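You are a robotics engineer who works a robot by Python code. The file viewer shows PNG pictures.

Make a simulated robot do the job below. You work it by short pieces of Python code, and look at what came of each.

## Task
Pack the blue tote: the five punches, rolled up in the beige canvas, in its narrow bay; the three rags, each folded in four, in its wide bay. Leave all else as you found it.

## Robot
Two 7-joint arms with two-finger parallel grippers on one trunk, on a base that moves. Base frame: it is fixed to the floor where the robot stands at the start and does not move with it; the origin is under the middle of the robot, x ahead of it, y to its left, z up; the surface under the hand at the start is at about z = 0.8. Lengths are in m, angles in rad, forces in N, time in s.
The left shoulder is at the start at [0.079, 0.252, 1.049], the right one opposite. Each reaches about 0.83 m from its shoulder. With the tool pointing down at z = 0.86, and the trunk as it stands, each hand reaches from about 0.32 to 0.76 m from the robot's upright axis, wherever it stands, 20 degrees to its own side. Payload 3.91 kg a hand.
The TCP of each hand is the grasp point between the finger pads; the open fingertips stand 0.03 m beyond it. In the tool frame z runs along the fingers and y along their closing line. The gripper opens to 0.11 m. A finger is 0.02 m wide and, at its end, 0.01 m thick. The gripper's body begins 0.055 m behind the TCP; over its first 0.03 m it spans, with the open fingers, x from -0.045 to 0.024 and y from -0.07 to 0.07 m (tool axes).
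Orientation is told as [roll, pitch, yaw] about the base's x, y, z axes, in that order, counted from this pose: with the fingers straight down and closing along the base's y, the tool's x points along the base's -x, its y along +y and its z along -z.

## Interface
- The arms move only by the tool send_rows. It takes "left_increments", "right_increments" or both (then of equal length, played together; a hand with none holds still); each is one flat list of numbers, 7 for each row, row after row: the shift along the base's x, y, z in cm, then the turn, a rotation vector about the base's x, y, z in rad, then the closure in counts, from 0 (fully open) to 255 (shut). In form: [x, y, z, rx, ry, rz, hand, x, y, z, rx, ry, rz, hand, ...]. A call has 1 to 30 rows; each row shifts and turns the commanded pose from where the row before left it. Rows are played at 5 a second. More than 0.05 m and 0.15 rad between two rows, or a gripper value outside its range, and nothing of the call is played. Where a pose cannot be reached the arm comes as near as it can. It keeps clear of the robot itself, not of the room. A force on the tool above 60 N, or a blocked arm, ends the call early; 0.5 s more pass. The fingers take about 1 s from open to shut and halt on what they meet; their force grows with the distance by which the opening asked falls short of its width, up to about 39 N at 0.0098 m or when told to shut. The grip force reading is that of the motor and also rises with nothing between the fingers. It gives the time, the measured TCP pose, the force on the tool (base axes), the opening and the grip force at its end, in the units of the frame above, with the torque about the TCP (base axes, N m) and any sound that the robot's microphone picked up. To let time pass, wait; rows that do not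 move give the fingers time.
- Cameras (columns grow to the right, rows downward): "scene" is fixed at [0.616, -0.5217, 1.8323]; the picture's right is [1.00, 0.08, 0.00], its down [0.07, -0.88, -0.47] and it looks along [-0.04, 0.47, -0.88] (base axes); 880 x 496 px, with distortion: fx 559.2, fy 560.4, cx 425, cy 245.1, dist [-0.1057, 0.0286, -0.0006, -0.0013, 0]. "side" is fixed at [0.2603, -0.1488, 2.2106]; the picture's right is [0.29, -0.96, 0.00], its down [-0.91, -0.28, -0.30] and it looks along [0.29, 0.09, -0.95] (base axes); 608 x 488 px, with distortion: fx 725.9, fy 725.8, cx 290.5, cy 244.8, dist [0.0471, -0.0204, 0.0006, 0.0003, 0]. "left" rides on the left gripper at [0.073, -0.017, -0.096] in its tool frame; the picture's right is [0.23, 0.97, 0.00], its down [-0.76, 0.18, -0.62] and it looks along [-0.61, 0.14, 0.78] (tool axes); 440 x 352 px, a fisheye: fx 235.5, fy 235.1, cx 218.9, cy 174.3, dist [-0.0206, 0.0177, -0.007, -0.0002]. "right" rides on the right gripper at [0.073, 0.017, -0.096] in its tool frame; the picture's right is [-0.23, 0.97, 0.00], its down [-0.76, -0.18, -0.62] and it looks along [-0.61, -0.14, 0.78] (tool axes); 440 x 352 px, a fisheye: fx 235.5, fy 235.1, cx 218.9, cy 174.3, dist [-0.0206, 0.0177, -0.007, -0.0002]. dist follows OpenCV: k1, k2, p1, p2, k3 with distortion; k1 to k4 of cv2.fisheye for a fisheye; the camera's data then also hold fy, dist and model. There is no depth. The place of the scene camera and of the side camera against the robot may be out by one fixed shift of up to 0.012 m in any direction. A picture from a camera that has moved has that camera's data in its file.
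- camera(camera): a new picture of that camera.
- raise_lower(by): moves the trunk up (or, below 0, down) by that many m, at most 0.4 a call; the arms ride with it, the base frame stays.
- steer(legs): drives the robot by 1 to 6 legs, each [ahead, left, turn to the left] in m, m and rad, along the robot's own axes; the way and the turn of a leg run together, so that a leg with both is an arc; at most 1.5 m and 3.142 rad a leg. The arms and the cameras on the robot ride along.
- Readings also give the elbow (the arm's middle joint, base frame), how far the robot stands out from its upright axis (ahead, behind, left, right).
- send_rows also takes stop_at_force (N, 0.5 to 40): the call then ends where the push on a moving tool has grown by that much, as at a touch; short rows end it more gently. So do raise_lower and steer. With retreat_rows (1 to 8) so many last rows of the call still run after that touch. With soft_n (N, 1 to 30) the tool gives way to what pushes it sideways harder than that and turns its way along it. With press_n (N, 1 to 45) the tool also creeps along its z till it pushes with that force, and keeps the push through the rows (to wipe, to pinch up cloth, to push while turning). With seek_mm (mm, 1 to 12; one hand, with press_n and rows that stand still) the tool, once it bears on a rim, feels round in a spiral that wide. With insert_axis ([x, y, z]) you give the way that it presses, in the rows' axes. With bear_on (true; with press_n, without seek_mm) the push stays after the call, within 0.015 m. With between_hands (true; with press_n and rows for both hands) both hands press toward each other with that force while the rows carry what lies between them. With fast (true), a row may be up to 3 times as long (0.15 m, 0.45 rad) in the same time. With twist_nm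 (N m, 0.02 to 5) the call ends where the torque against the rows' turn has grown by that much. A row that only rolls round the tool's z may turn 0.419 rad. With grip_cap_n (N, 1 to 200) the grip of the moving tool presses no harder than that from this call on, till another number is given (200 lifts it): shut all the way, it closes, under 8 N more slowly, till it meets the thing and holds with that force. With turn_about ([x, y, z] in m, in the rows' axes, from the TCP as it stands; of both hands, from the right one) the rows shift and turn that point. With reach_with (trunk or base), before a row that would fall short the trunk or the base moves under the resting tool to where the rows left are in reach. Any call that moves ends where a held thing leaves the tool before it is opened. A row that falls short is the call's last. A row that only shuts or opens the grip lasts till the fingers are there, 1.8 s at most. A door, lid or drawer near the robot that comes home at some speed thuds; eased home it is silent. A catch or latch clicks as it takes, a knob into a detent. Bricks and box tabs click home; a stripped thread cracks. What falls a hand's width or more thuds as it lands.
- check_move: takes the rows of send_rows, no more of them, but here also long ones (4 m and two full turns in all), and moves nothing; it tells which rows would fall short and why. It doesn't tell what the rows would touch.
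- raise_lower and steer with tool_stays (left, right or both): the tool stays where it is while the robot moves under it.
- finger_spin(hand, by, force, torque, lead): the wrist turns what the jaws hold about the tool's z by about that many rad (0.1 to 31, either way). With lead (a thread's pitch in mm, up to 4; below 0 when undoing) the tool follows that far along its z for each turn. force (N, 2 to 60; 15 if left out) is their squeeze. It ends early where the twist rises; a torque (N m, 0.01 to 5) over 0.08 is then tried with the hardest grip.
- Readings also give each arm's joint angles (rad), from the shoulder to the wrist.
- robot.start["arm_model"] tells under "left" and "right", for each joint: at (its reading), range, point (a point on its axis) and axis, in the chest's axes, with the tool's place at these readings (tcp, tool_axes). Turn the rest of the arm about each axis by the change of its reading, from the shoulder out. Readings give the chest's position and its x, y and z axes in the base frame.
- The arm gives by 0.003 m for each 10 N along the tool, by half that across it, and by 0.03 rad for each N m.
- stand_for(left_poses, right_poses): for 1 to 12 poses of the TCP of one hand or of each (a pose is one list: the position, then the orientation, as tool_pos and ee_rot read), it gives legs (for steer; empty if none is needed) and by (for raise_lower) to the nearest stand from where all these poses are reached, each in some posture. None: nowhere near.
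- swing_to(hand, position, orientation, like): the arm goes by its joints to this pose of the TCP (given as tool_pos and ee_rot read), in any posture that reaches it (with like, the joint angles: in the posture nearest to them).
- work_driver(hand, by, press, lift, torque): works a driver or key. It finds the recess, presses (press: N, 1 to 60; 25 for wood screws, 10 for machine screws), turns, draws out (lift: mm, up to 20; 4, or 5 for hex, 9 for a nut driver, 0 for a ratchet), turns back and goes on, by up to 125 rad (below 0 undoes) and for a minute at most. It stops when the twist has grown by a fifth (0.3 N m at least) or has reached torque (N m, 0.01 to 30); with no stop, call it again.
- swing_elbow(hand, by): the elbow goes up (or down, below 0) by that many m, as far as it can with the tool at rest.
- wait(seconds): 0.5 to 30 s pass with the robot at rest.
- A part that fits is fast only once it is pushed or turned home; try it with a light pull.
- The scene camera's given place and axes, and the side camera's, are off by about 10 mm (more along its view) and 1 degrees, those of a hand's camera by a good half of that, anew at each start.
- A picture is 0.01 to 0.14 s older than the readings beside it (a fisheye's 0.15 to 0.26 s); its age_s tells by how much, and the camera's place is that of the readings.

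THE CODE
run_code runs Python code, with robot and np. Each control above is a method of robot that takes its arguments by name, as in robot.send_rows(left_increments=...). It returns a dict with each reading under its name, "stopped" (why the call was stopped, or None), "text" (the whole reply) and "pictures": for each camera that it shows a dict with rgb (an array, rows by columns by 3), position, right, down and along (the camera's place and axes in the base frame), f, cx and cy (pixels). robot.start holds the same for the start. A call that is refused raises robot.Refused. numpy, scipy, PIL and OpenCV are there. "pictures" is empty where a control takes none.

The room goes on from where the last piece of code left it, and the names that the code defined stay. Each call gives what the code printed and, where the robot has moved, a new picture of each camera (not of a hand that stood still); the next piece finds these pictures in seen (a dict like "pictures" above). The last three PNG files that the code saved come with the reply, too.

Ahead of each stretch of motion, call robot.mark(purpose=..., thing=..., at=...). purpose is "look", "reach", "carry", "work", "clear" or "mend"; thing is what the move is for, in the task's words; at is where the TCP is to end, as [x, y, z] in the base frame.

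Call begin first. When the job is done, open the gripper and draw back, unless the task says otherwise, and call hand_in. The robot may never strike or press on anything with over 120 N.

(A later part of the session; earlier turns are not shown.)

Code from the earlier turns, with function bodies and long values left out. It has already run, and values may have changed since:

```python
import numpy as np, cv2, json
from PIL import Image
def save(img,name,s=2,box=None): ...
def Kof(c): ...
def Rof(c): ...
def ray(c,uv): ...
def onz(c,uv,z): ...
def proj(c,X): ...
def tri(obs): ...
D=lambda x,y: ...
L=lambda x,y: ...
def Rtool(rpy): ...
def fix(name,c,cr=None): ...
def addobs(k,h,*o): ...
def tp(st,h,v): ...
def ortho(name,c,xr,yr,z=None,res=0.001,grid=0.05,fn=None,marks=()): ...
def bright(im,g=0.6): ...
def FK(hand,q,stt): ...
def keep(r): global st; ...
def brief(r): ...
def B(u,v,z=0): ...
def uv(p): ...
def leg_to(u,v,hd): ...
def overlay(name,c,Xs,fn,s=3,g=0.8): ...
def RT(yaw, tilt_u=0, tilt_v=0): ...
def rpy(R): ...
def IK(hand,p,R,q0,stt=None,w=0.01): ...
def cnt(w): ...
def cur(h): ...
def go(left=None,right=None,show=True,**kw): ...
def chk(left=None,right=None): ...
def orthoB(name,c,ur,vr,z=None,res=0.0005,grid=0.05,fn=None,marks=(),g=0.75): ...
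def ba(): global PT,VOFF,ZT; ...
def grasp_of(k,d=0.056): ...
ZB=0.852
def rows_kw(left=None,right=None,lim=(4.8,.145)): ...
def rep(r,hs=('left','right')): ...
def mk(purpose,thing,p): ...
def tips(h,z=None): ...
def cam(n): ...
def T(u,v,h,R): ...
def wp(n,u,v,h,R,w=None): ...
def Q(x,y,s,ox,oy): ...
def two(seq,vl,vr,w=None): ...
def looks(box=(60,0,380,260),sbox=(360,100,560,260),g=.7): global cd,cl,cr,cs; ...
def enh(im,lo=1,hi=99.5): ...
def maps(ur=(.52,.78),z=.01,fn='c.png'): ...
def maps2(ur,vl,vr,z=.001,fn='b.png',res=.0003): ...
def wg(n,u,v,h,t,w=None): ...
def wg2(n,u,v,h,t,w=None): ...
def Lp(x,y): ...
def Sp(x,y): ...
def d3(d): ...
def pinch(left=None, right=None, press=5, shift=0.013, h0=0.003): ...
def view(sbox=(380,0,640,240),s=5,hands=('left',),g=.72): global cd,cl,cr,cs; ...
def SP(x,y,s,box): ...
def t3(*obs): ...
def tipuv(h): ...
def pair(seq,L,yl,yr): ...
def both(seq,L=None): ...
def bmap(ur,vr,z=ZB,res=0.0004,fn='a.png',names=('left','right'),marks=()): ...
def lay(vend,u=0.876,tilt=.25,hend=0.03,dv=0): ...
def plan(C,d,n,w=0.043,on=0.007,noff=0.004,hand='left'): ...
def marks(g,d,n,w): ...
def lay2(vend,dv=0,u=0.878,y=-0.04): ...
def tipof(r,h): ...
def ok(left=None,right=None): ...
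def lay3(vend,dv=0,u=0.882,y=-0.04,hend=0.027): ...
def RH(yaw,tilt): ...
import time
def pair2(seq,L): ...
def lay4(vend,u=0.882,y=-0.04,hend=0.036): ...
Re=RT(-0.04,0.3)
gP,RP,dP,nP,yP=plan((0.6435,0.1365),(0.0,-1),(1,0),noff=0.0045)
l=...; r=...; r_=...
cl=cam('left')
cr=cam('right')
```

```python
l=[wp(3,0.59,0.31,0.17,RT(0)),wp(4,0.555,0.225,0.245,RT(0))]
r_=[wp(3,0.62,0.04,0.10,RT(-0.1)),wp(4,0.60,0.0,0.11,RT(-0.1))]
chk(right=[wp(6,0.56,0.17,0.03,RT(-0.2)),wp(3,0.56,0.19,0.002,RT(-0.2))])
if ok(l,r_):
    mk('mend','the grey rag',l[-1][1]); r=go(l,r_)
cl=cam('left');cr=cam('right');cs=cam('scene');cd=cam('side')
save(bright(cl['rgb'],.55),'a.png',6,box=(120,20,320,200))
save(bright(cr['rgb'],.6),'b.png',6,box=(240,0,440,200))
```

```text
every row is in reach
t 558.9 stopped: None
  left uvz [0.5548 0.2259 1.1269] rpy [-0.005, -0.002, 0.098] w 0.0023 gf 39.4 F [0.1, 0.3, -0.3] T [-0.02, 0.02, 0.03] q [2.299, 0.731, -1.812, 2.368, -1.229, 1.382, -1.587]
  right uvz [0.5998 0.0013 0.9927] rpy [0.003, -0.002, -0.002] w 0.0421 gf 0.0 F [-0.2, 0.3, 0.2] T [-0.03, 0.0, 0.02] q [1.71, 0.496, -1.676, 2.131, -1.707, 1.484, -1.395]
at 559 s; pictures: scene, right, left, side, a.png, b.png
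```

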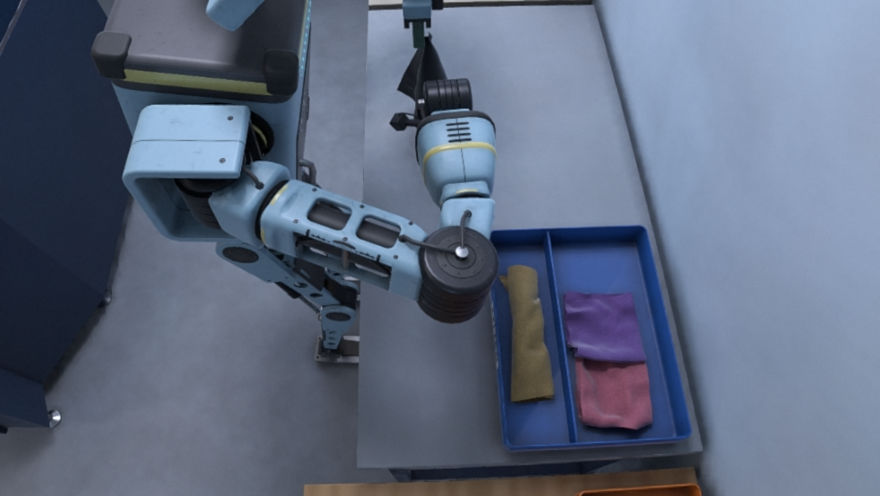

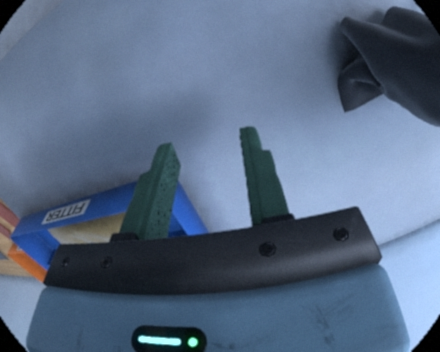

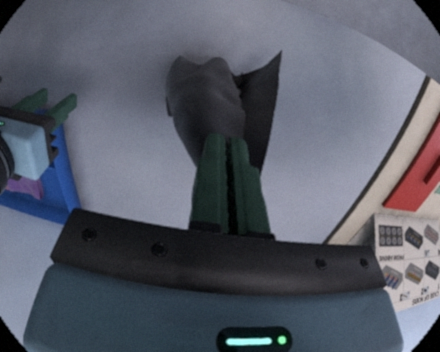

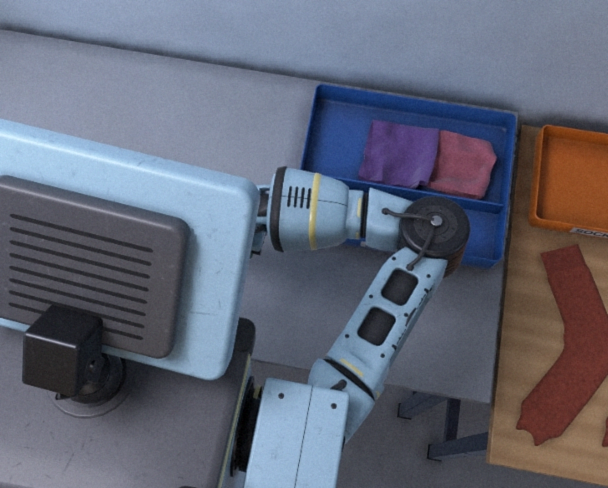

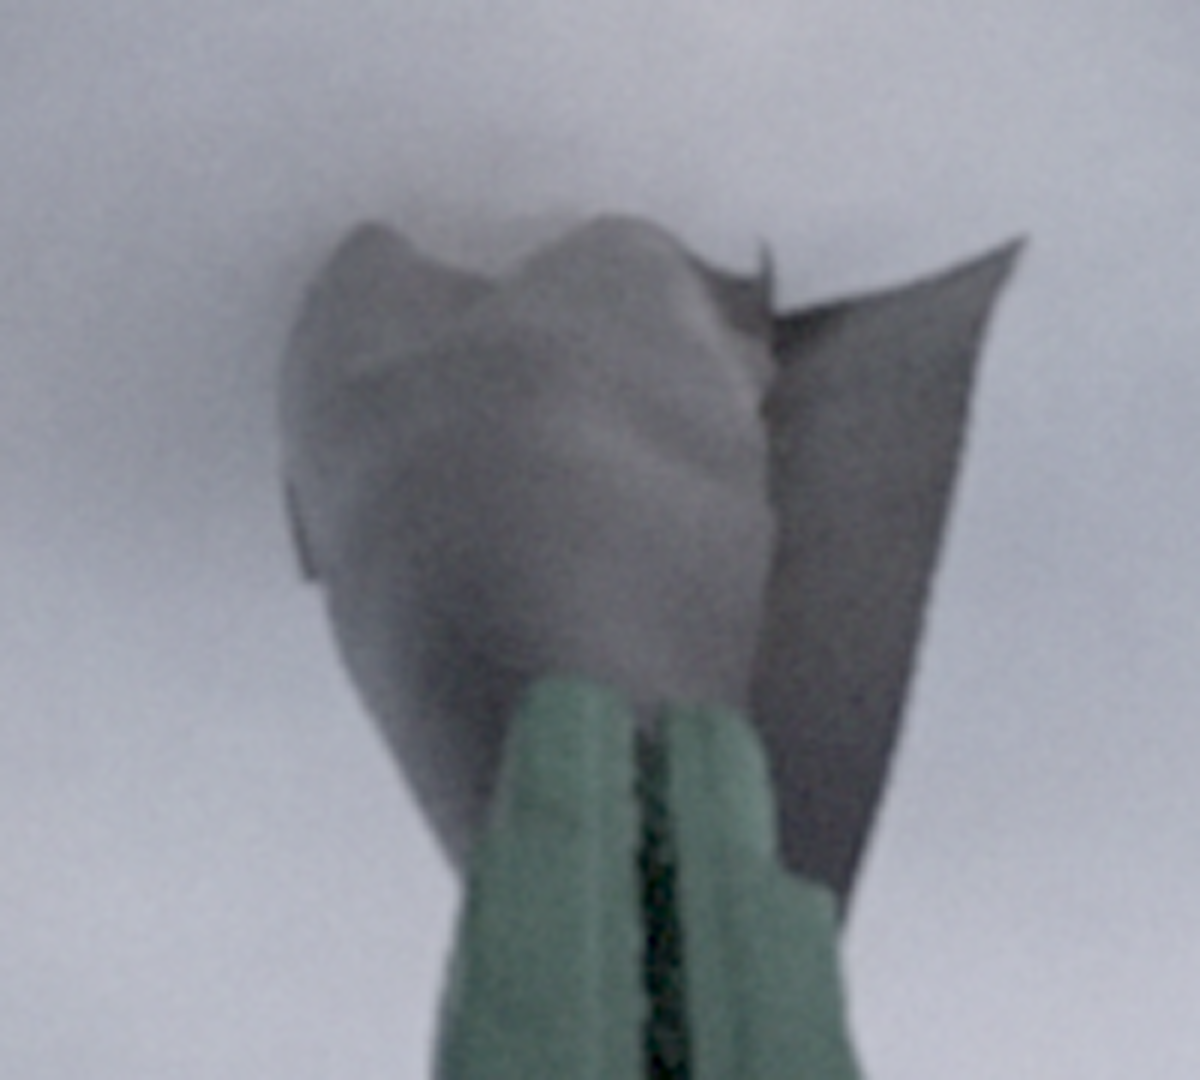

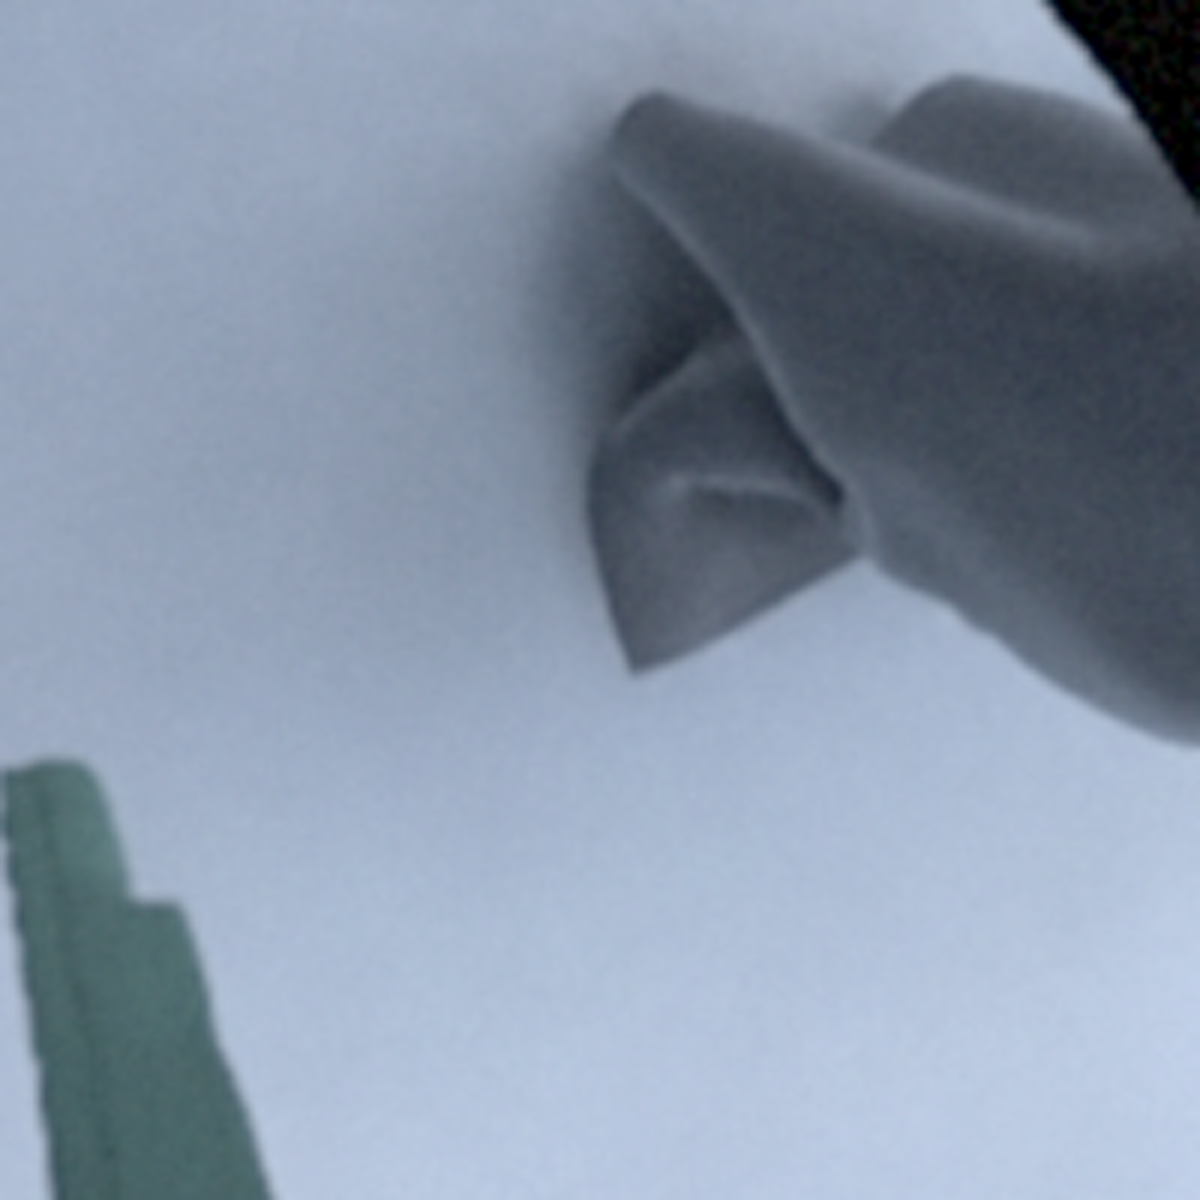

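```python
l=[wp(4,0.61,0.20,0.385,RT(0.15)),wp(6,0.76,0.13,0.385,RT(0.8))]
if ok(l):
    mk('mend','the grey rag',l[-1][1]); r=go(l)
time.sleep(2.5)
cl=cam('left');cr=cam('right');cs=cam('scene');cd=cam('side')
save(bright(cl['rgb'],.6),'a.png',7,box=(140,0,320,160))
Image.fromarray(np.hstack([cv2.resize(bright(cs['rgb'],.45)[10:185,480:600],None,fx=6,fy=6,interpolation=cv2.INTER_CUBIC),cv2.resize(bright(cd['rgb'],.5)[50:200,125:240],None,fx=7,fy=7,interpolation=cv2.INTER_CUBIC)])).save('b.png')
save(bright(cr['rgb'],.55),'c.png',3)
```

```text
t 565.2 stopped: None
  left uvz [0.7609 0.1282 1.2669] rpy [0.004, -0.003, 0.899] w 0.0023 gf 39.5 F [-0.3, 0.2, -0.4] T [-0.03, -0.03, -0.05] q [2.393, 0.192, -1.85, 1.22, -0.976, 1.648, -1.379]
at 568 s; pictures: scene, left, side, a.png, b.png, c.png
```

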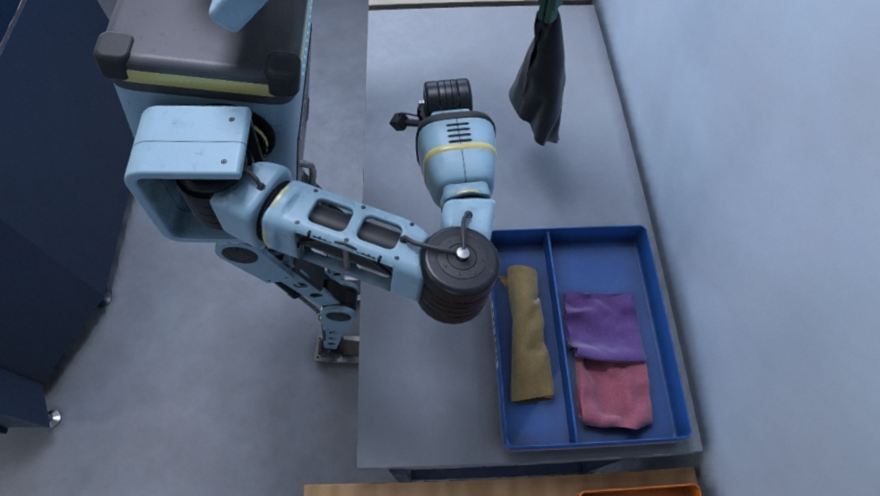

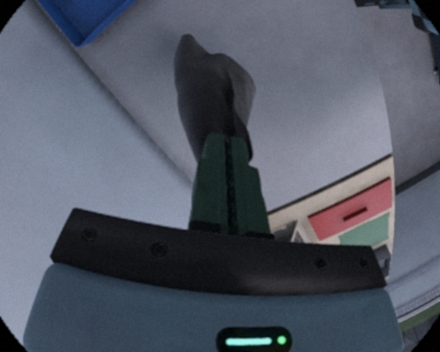

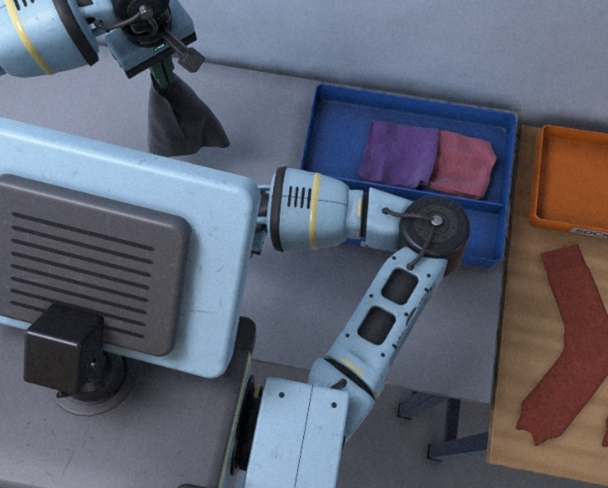

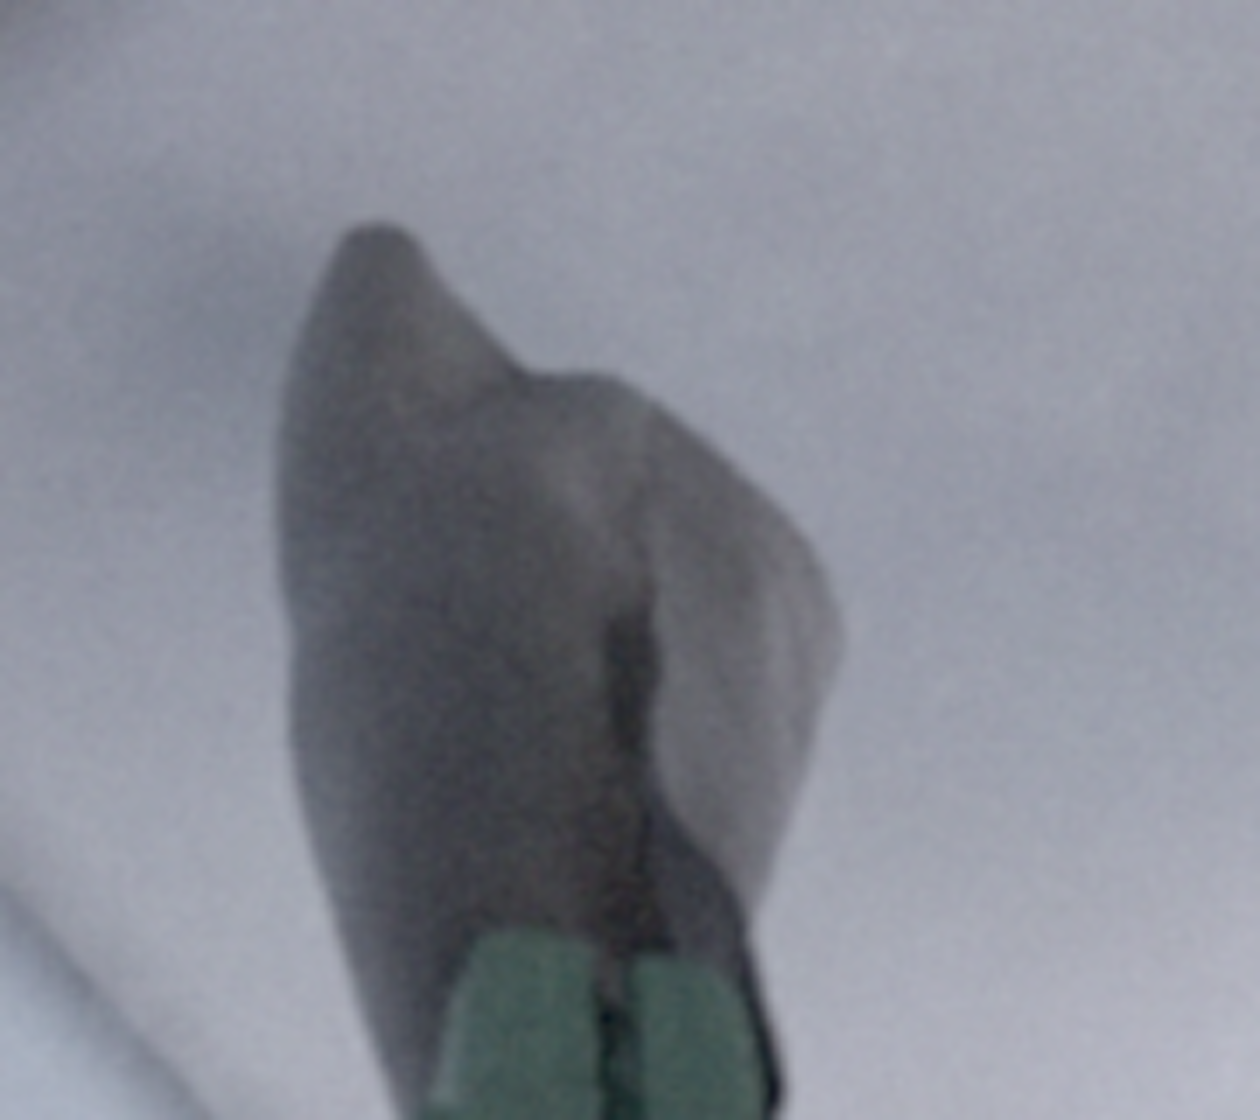

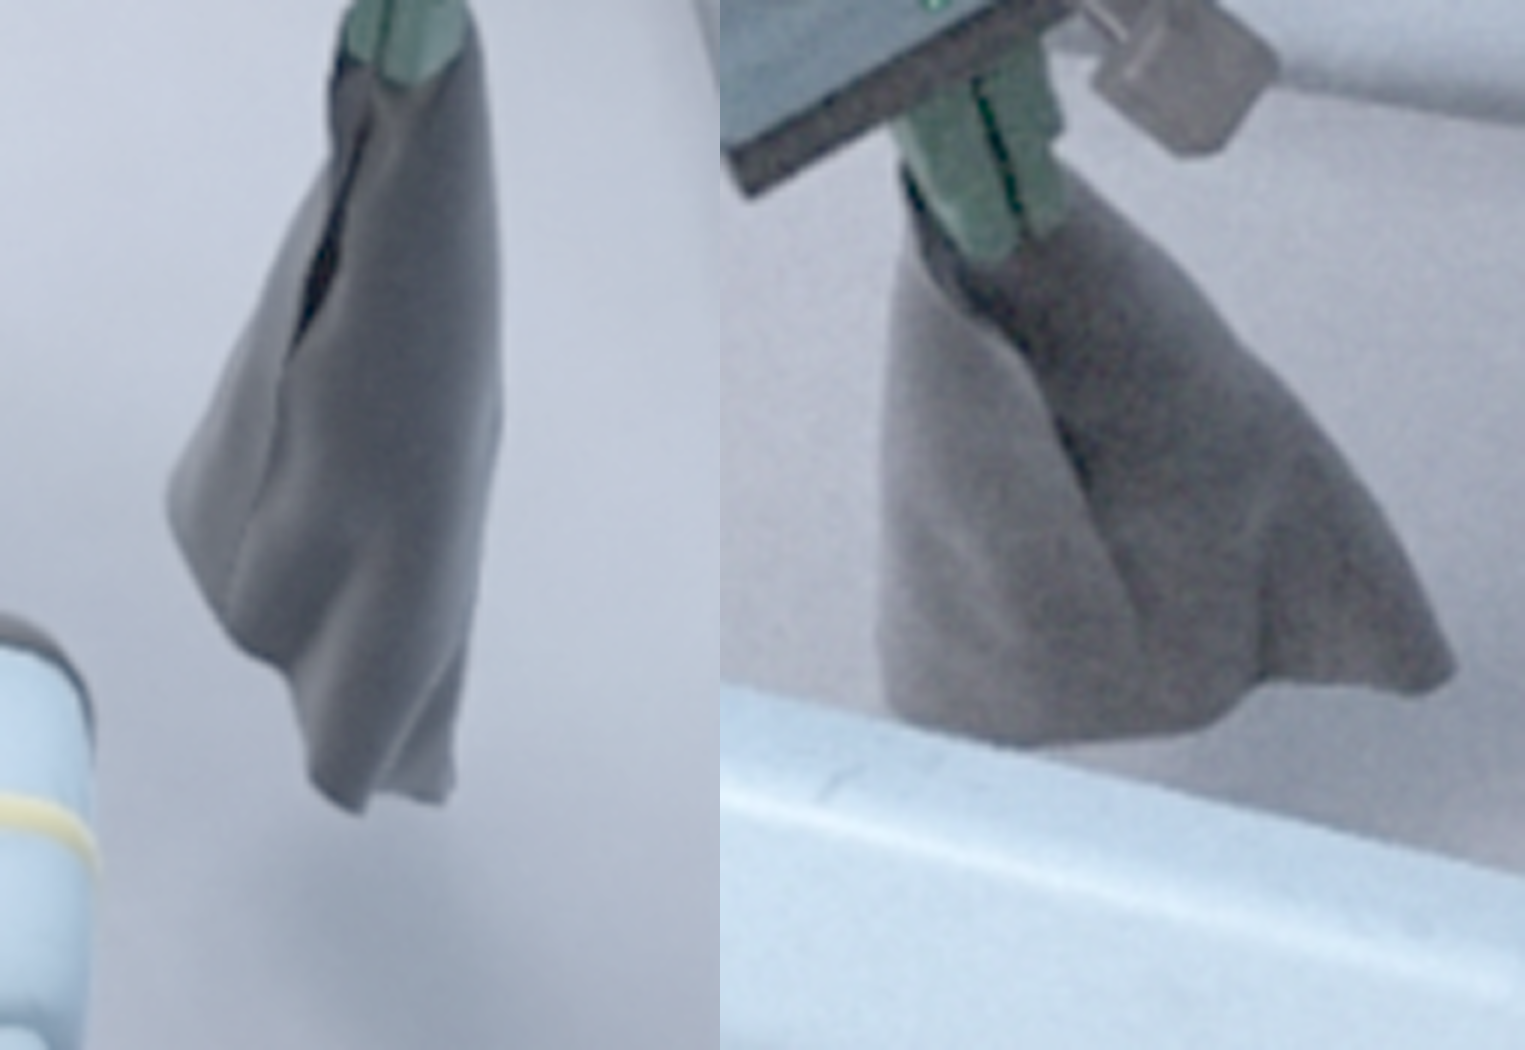

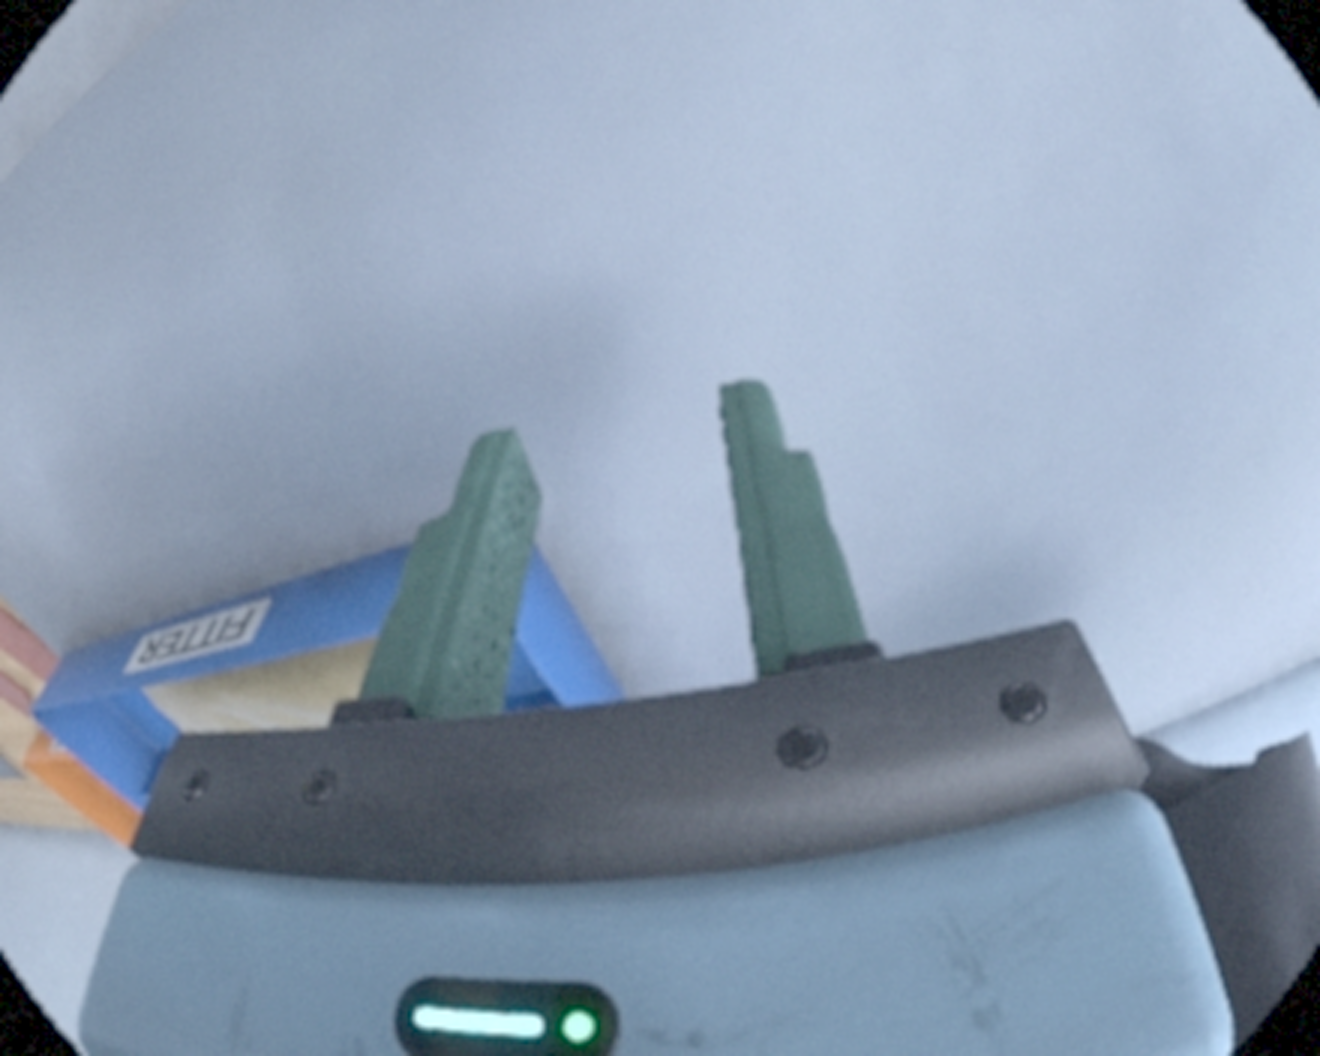

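```python
for tl_,pos in [(0.9,(0.70,0.16,0.375)),(0.8,(0.68,0.16,0.375)),(0.7,(0.68,0.16,0.375))]:
    l=[wp(8,*pos,RH(0.9,tl_))]
    if ok(l):
        print('use',tl_,pos)
        mk('mend','the grey rag',l[-1][1]); r=go(l); break
time.sleep(2.0)
cl=cam('left');cr=cam('right');cs=cam('scene');cd=cam('side')
save(bright(cl['rgb'],.6),'a.png',3)
Image.fromarray(np.hstack([cv2.resize(bright(cs['rgb'],.45)[0:175,440:580],None,fx=6,fy=6,interpolation=cv2.INTER_CUBIC),cv2.resize(bright(cd['rgb'],.5)[50:200,105:230],None,fx=7,fy=7,interpolation=cv2.INTER_CUBIC)])).save('b.png')
save(bright(cr['rgb'],.55),'c.png',3)
```

```text
use 0.9 (0.7, 0.16, 0.375)
t 572.9 stopped: None
  left uvz [0.7137 0.1797 1.2463] rpy [-0.004, 0.906, 0.998] w 0.0023 gf 39.4 F [0.5, 0.2, -0.2] T [-0.04, 0.05, -0.03] q [2.061, 0.586, -1.632, 1.358, -0.469, 1.569, -1.401]
at 575 s; pictures: scene, left, side, a.png, b.png, c.png
```

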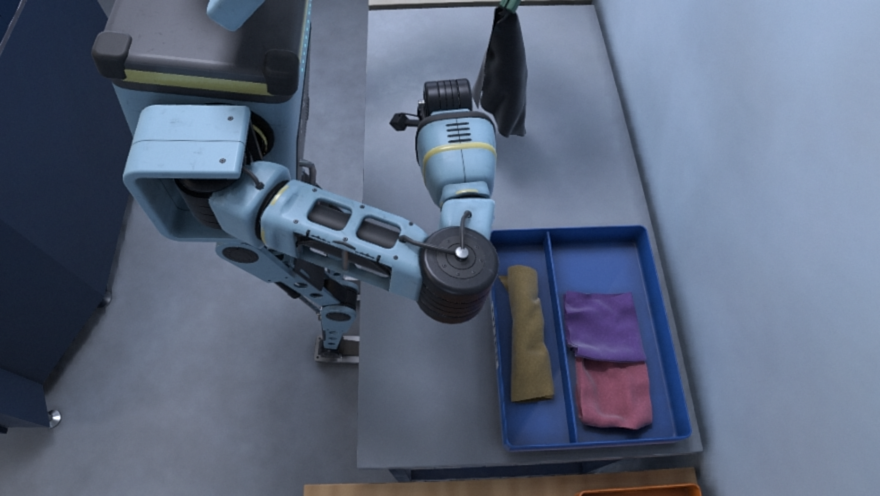

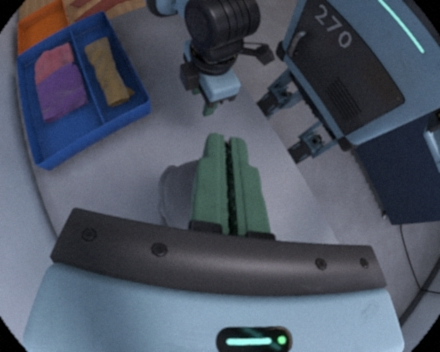

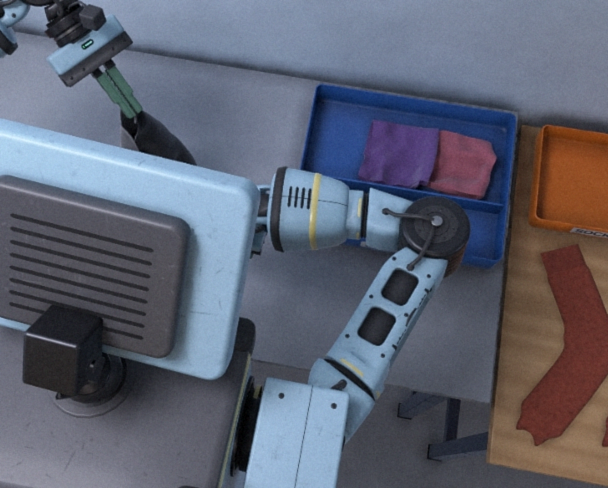

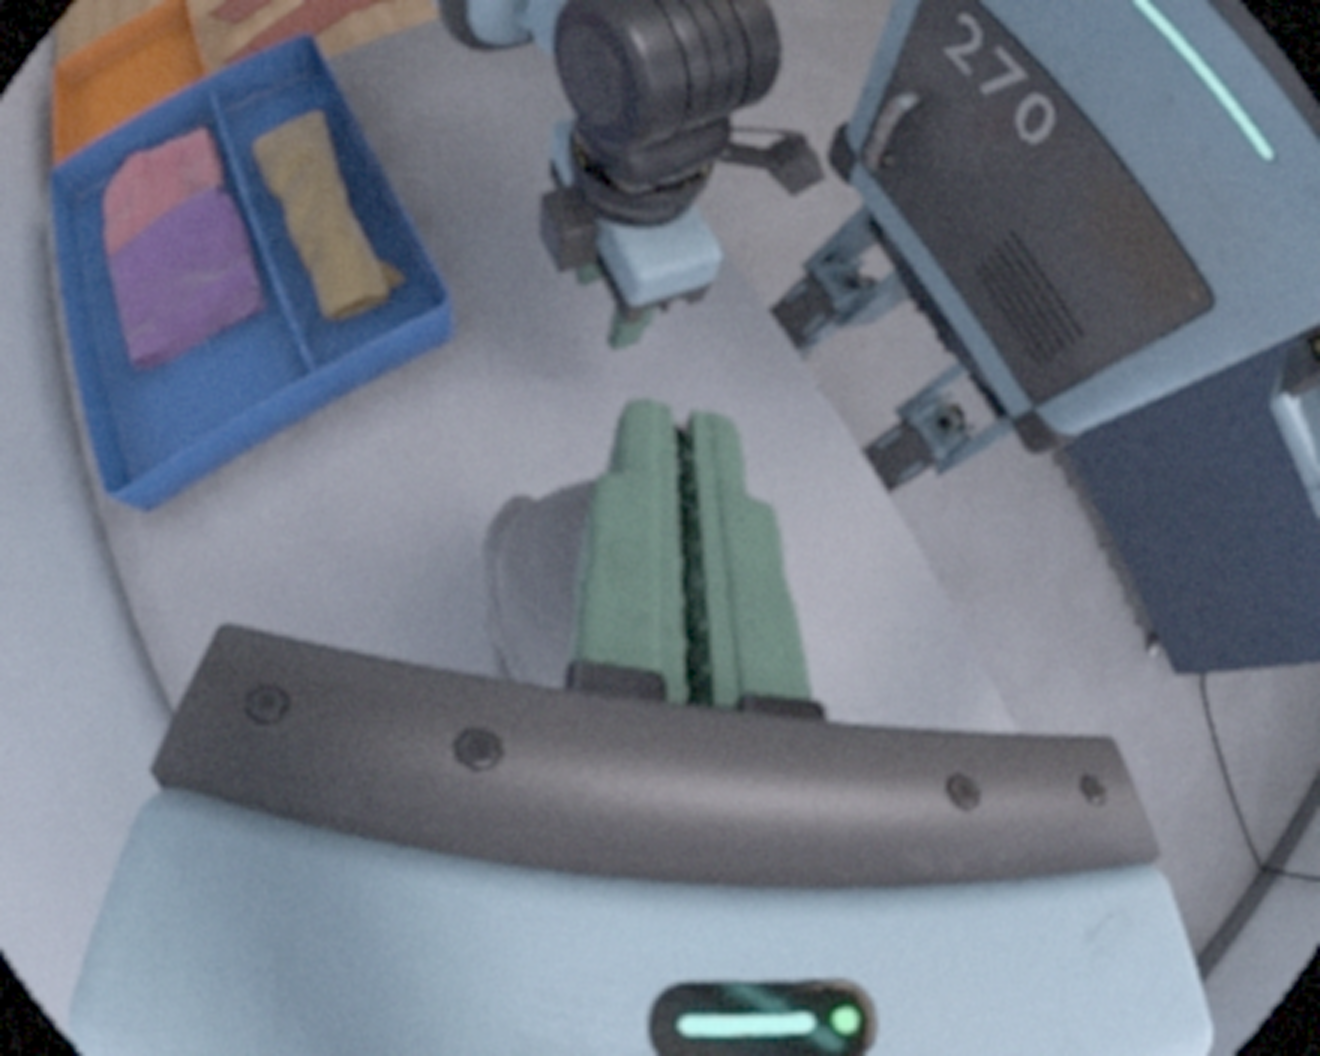

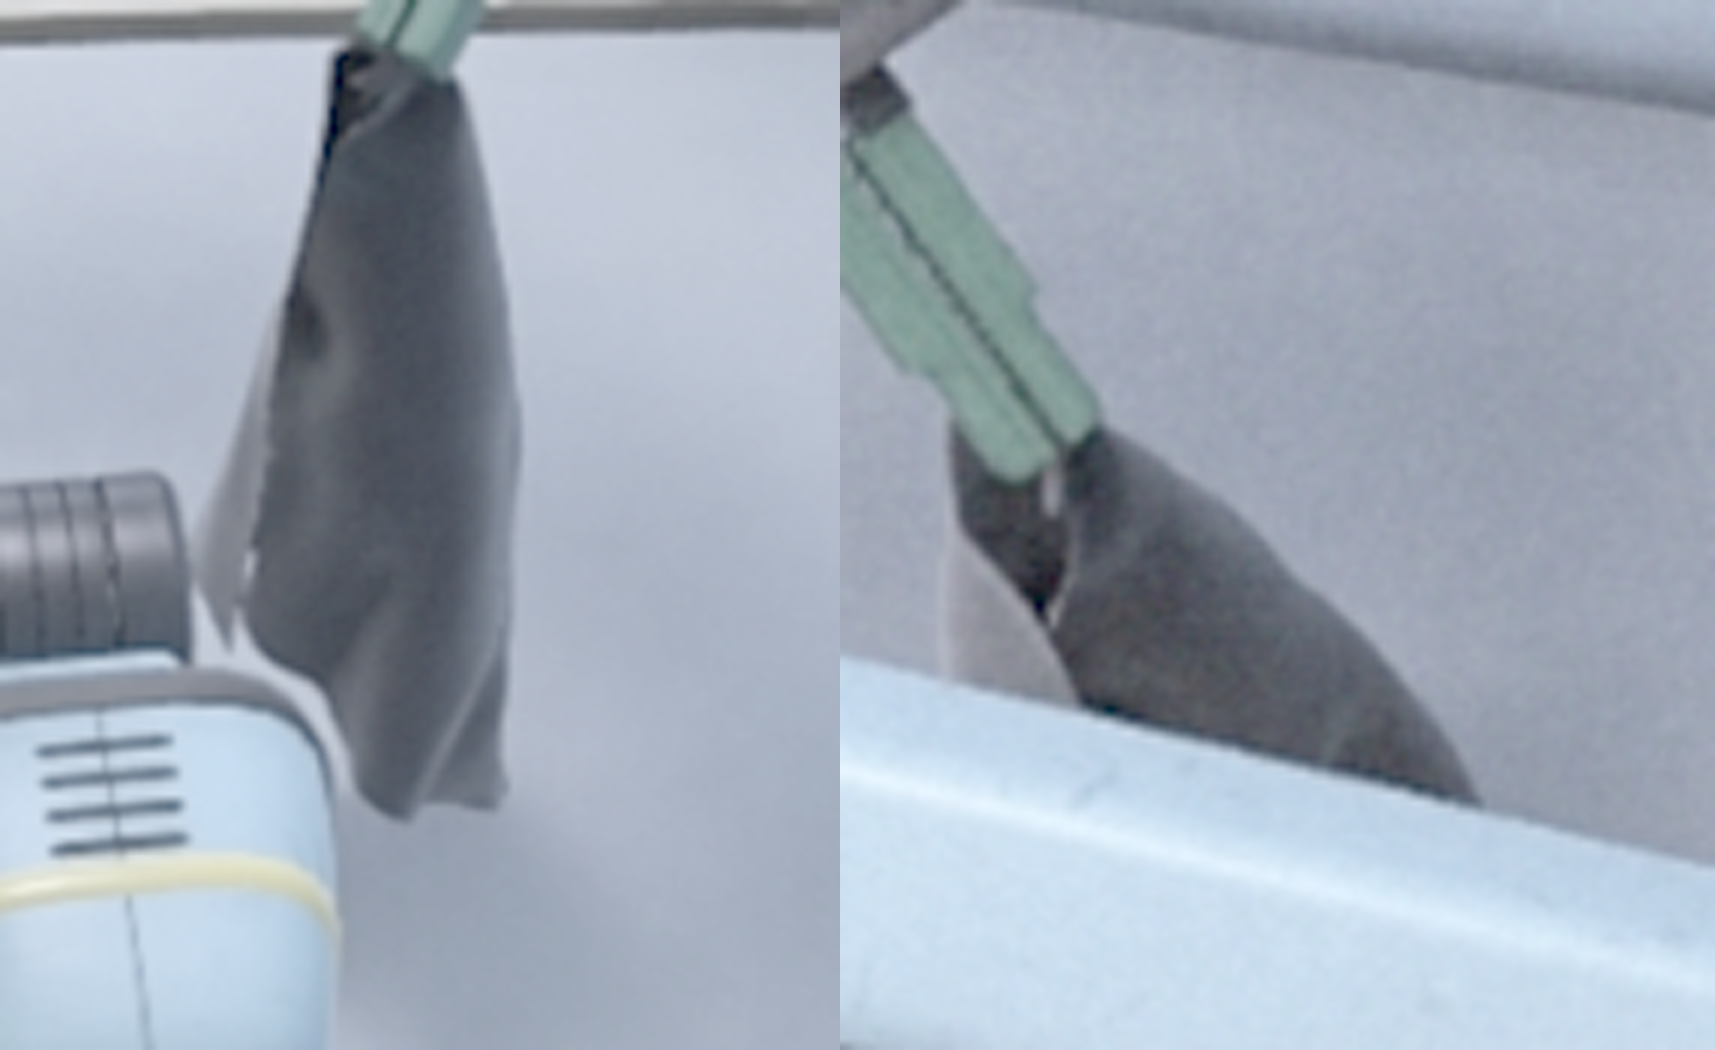

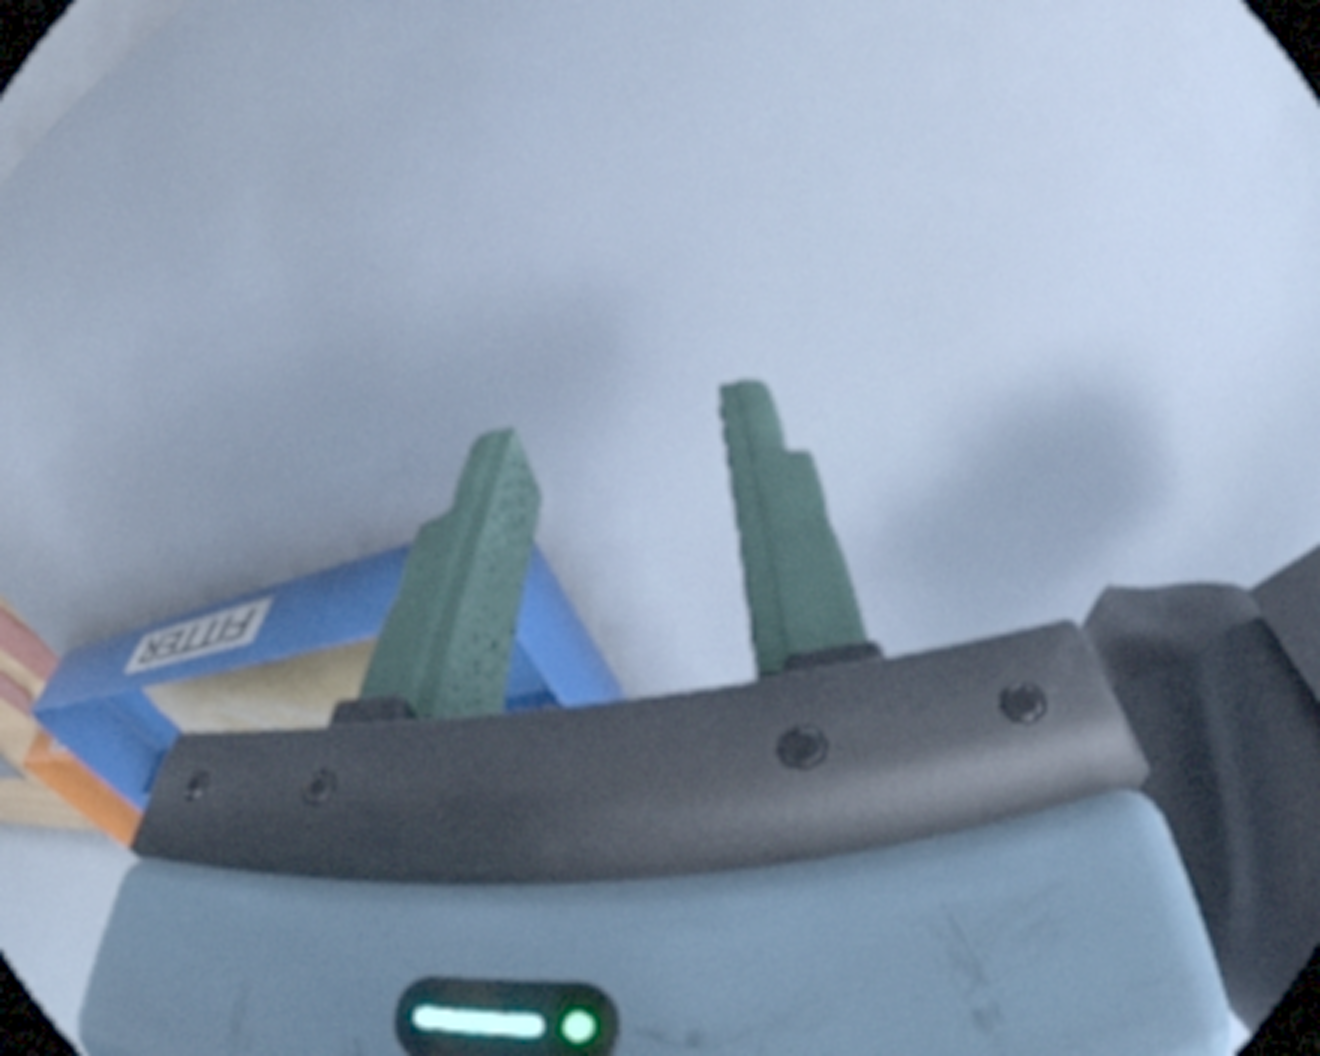

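```python
l=[wp(4,0.69,0.14,0.34,RH(0.75,0.4)),wp(3,0.69,0.21,0.245,RH(0.55,0.1)),wp(4,0.69,0.34,0.135,RT(0.25)),wp(4,0.69,0.445,0.06,RT(0.0))]
r_=[wp(9,0.60,0.0,0.11,RT(-0.1)),wp(6,0.66,0.085,0.09,RT(-0.1))]
if ok(l,r_):
    mk('mend','the grey rag',l[-1][1]); r=go(l,r_)
cl=cam('left');cr=cam('right');cs=cam('scene');cd=cam('side')
save(np.vstack([bright(cl['rgb'],.55)[:230],bright(cr['rgb'],.6)[:230]]),'a.png',2.6)
bmap((0.58,0.82),(0.06,0.46),res=0.0004,fn='b.png')
```

```text
t 580.6 stopped: None
  left uvz [0.6902 0.4458 0.9405] rpy [0.004, -0.005, 0.103] w 0.0023 gf 38.7 F [0.1, 0.1, -0.2] T [-0.03, 0.02, 0.05] q [1.977, 1.087, -2.149, 1.848, -1.606, 1.15, -2.395]
  right uvz [0.6603 0.0844 0.9718] rpy [0.0, 0.003, -0.002] w 0.0421 gf 0.1 F [0.3, 0.3, 0.3] T [-0.04, 0.06, 0.03] q [1.672, 0.222, -1.669, 1.726, -1.702, 1.466, -1.52]
at 581 s; pictures: scene, right, left, side, a.png, b.png
```

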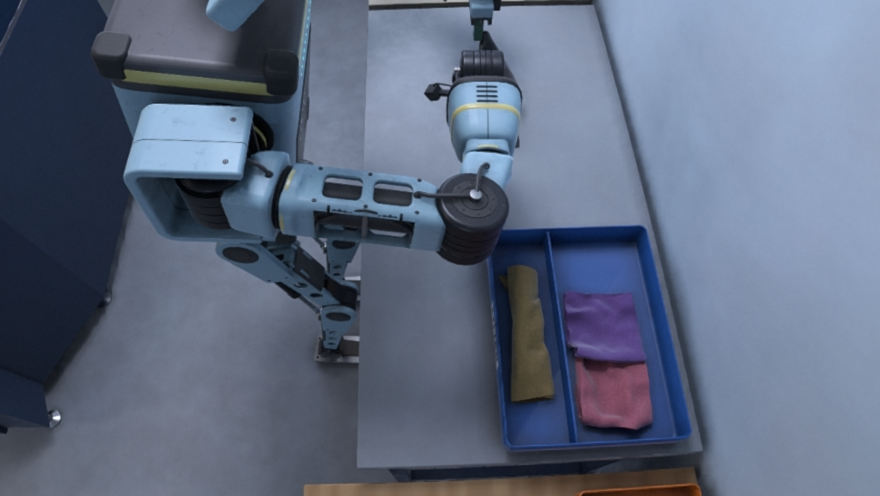

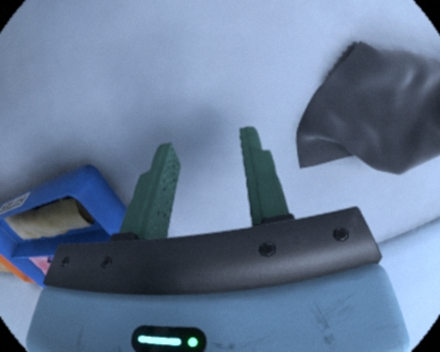

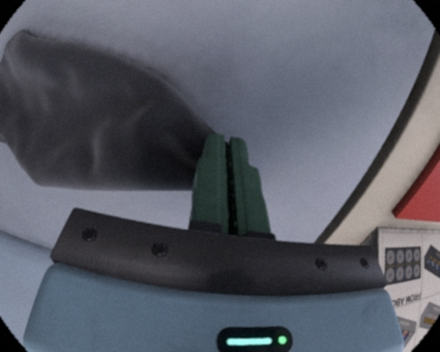

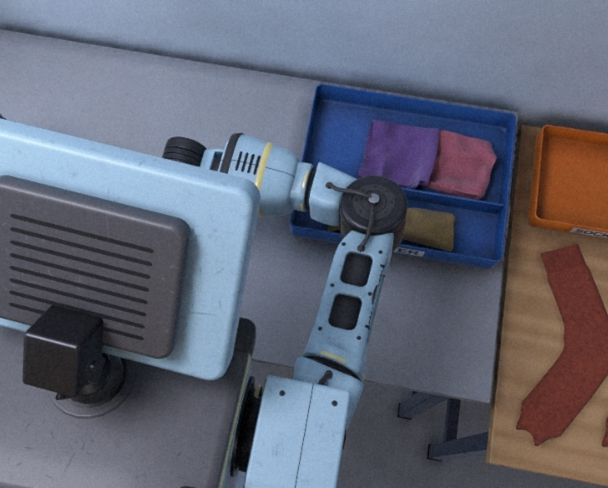

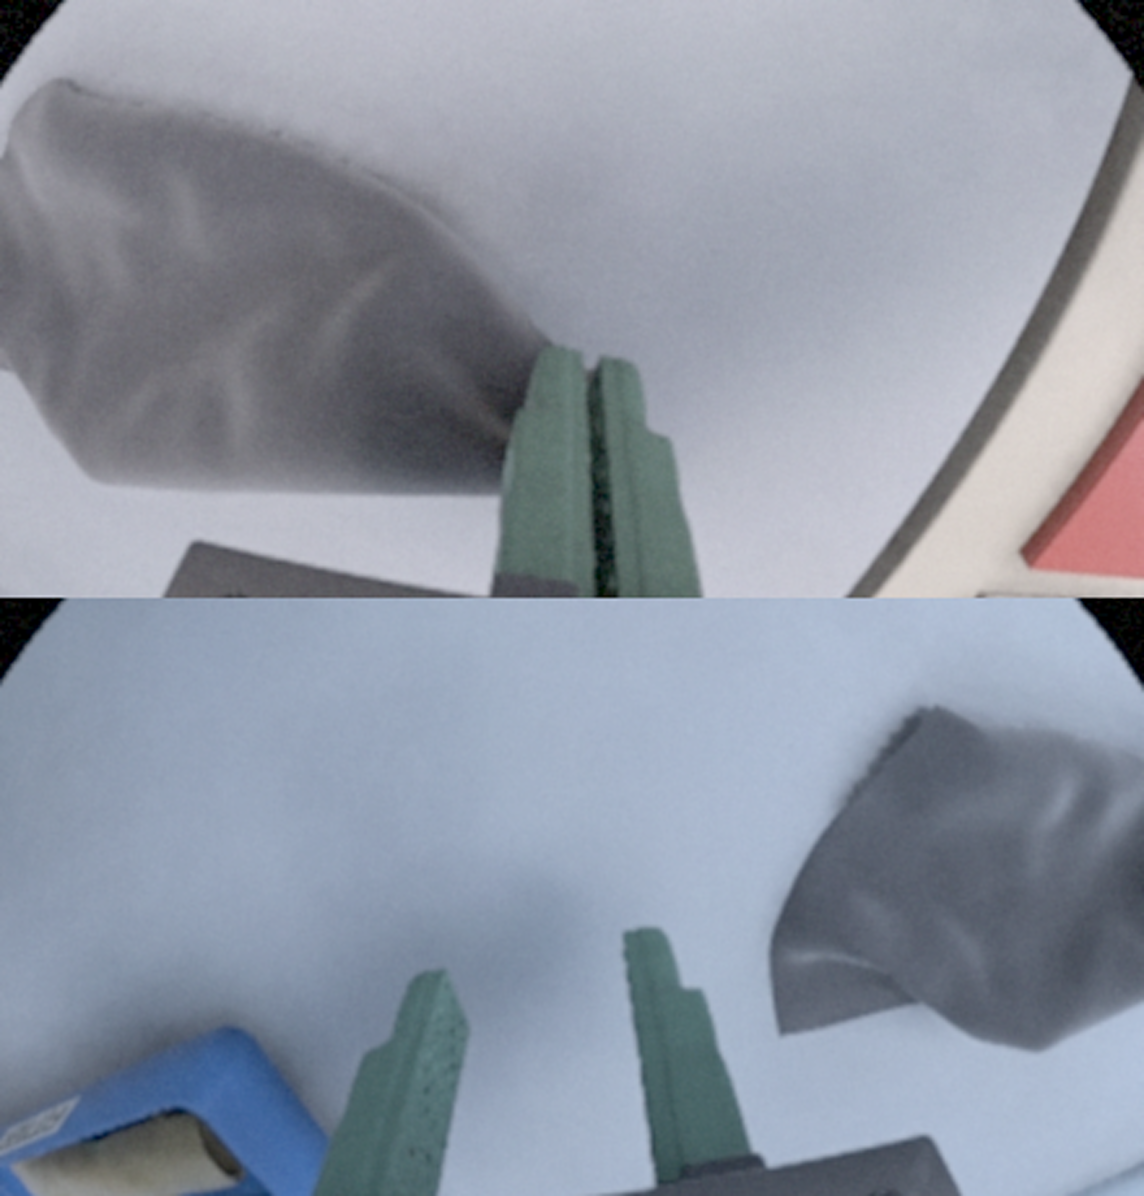

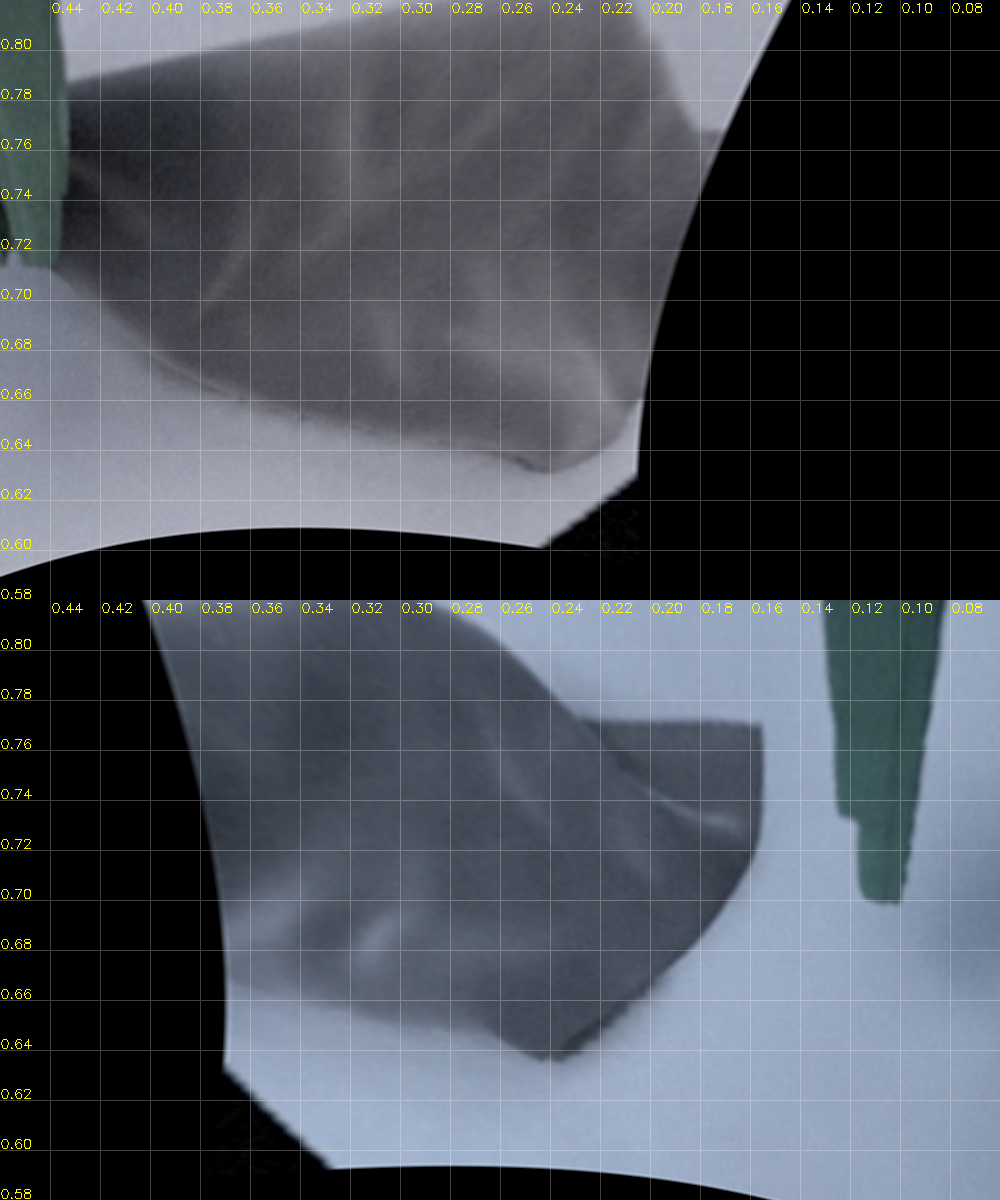

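```python
save(bright(cr['rgb'],.62),'a.png',9,box=(285,25,440,185))
save(bright(cl['rgb'],.5),'b.png',8,box=(0,15,170,130))
```

```text
at 581 s; pictures: a.png, b.png
```

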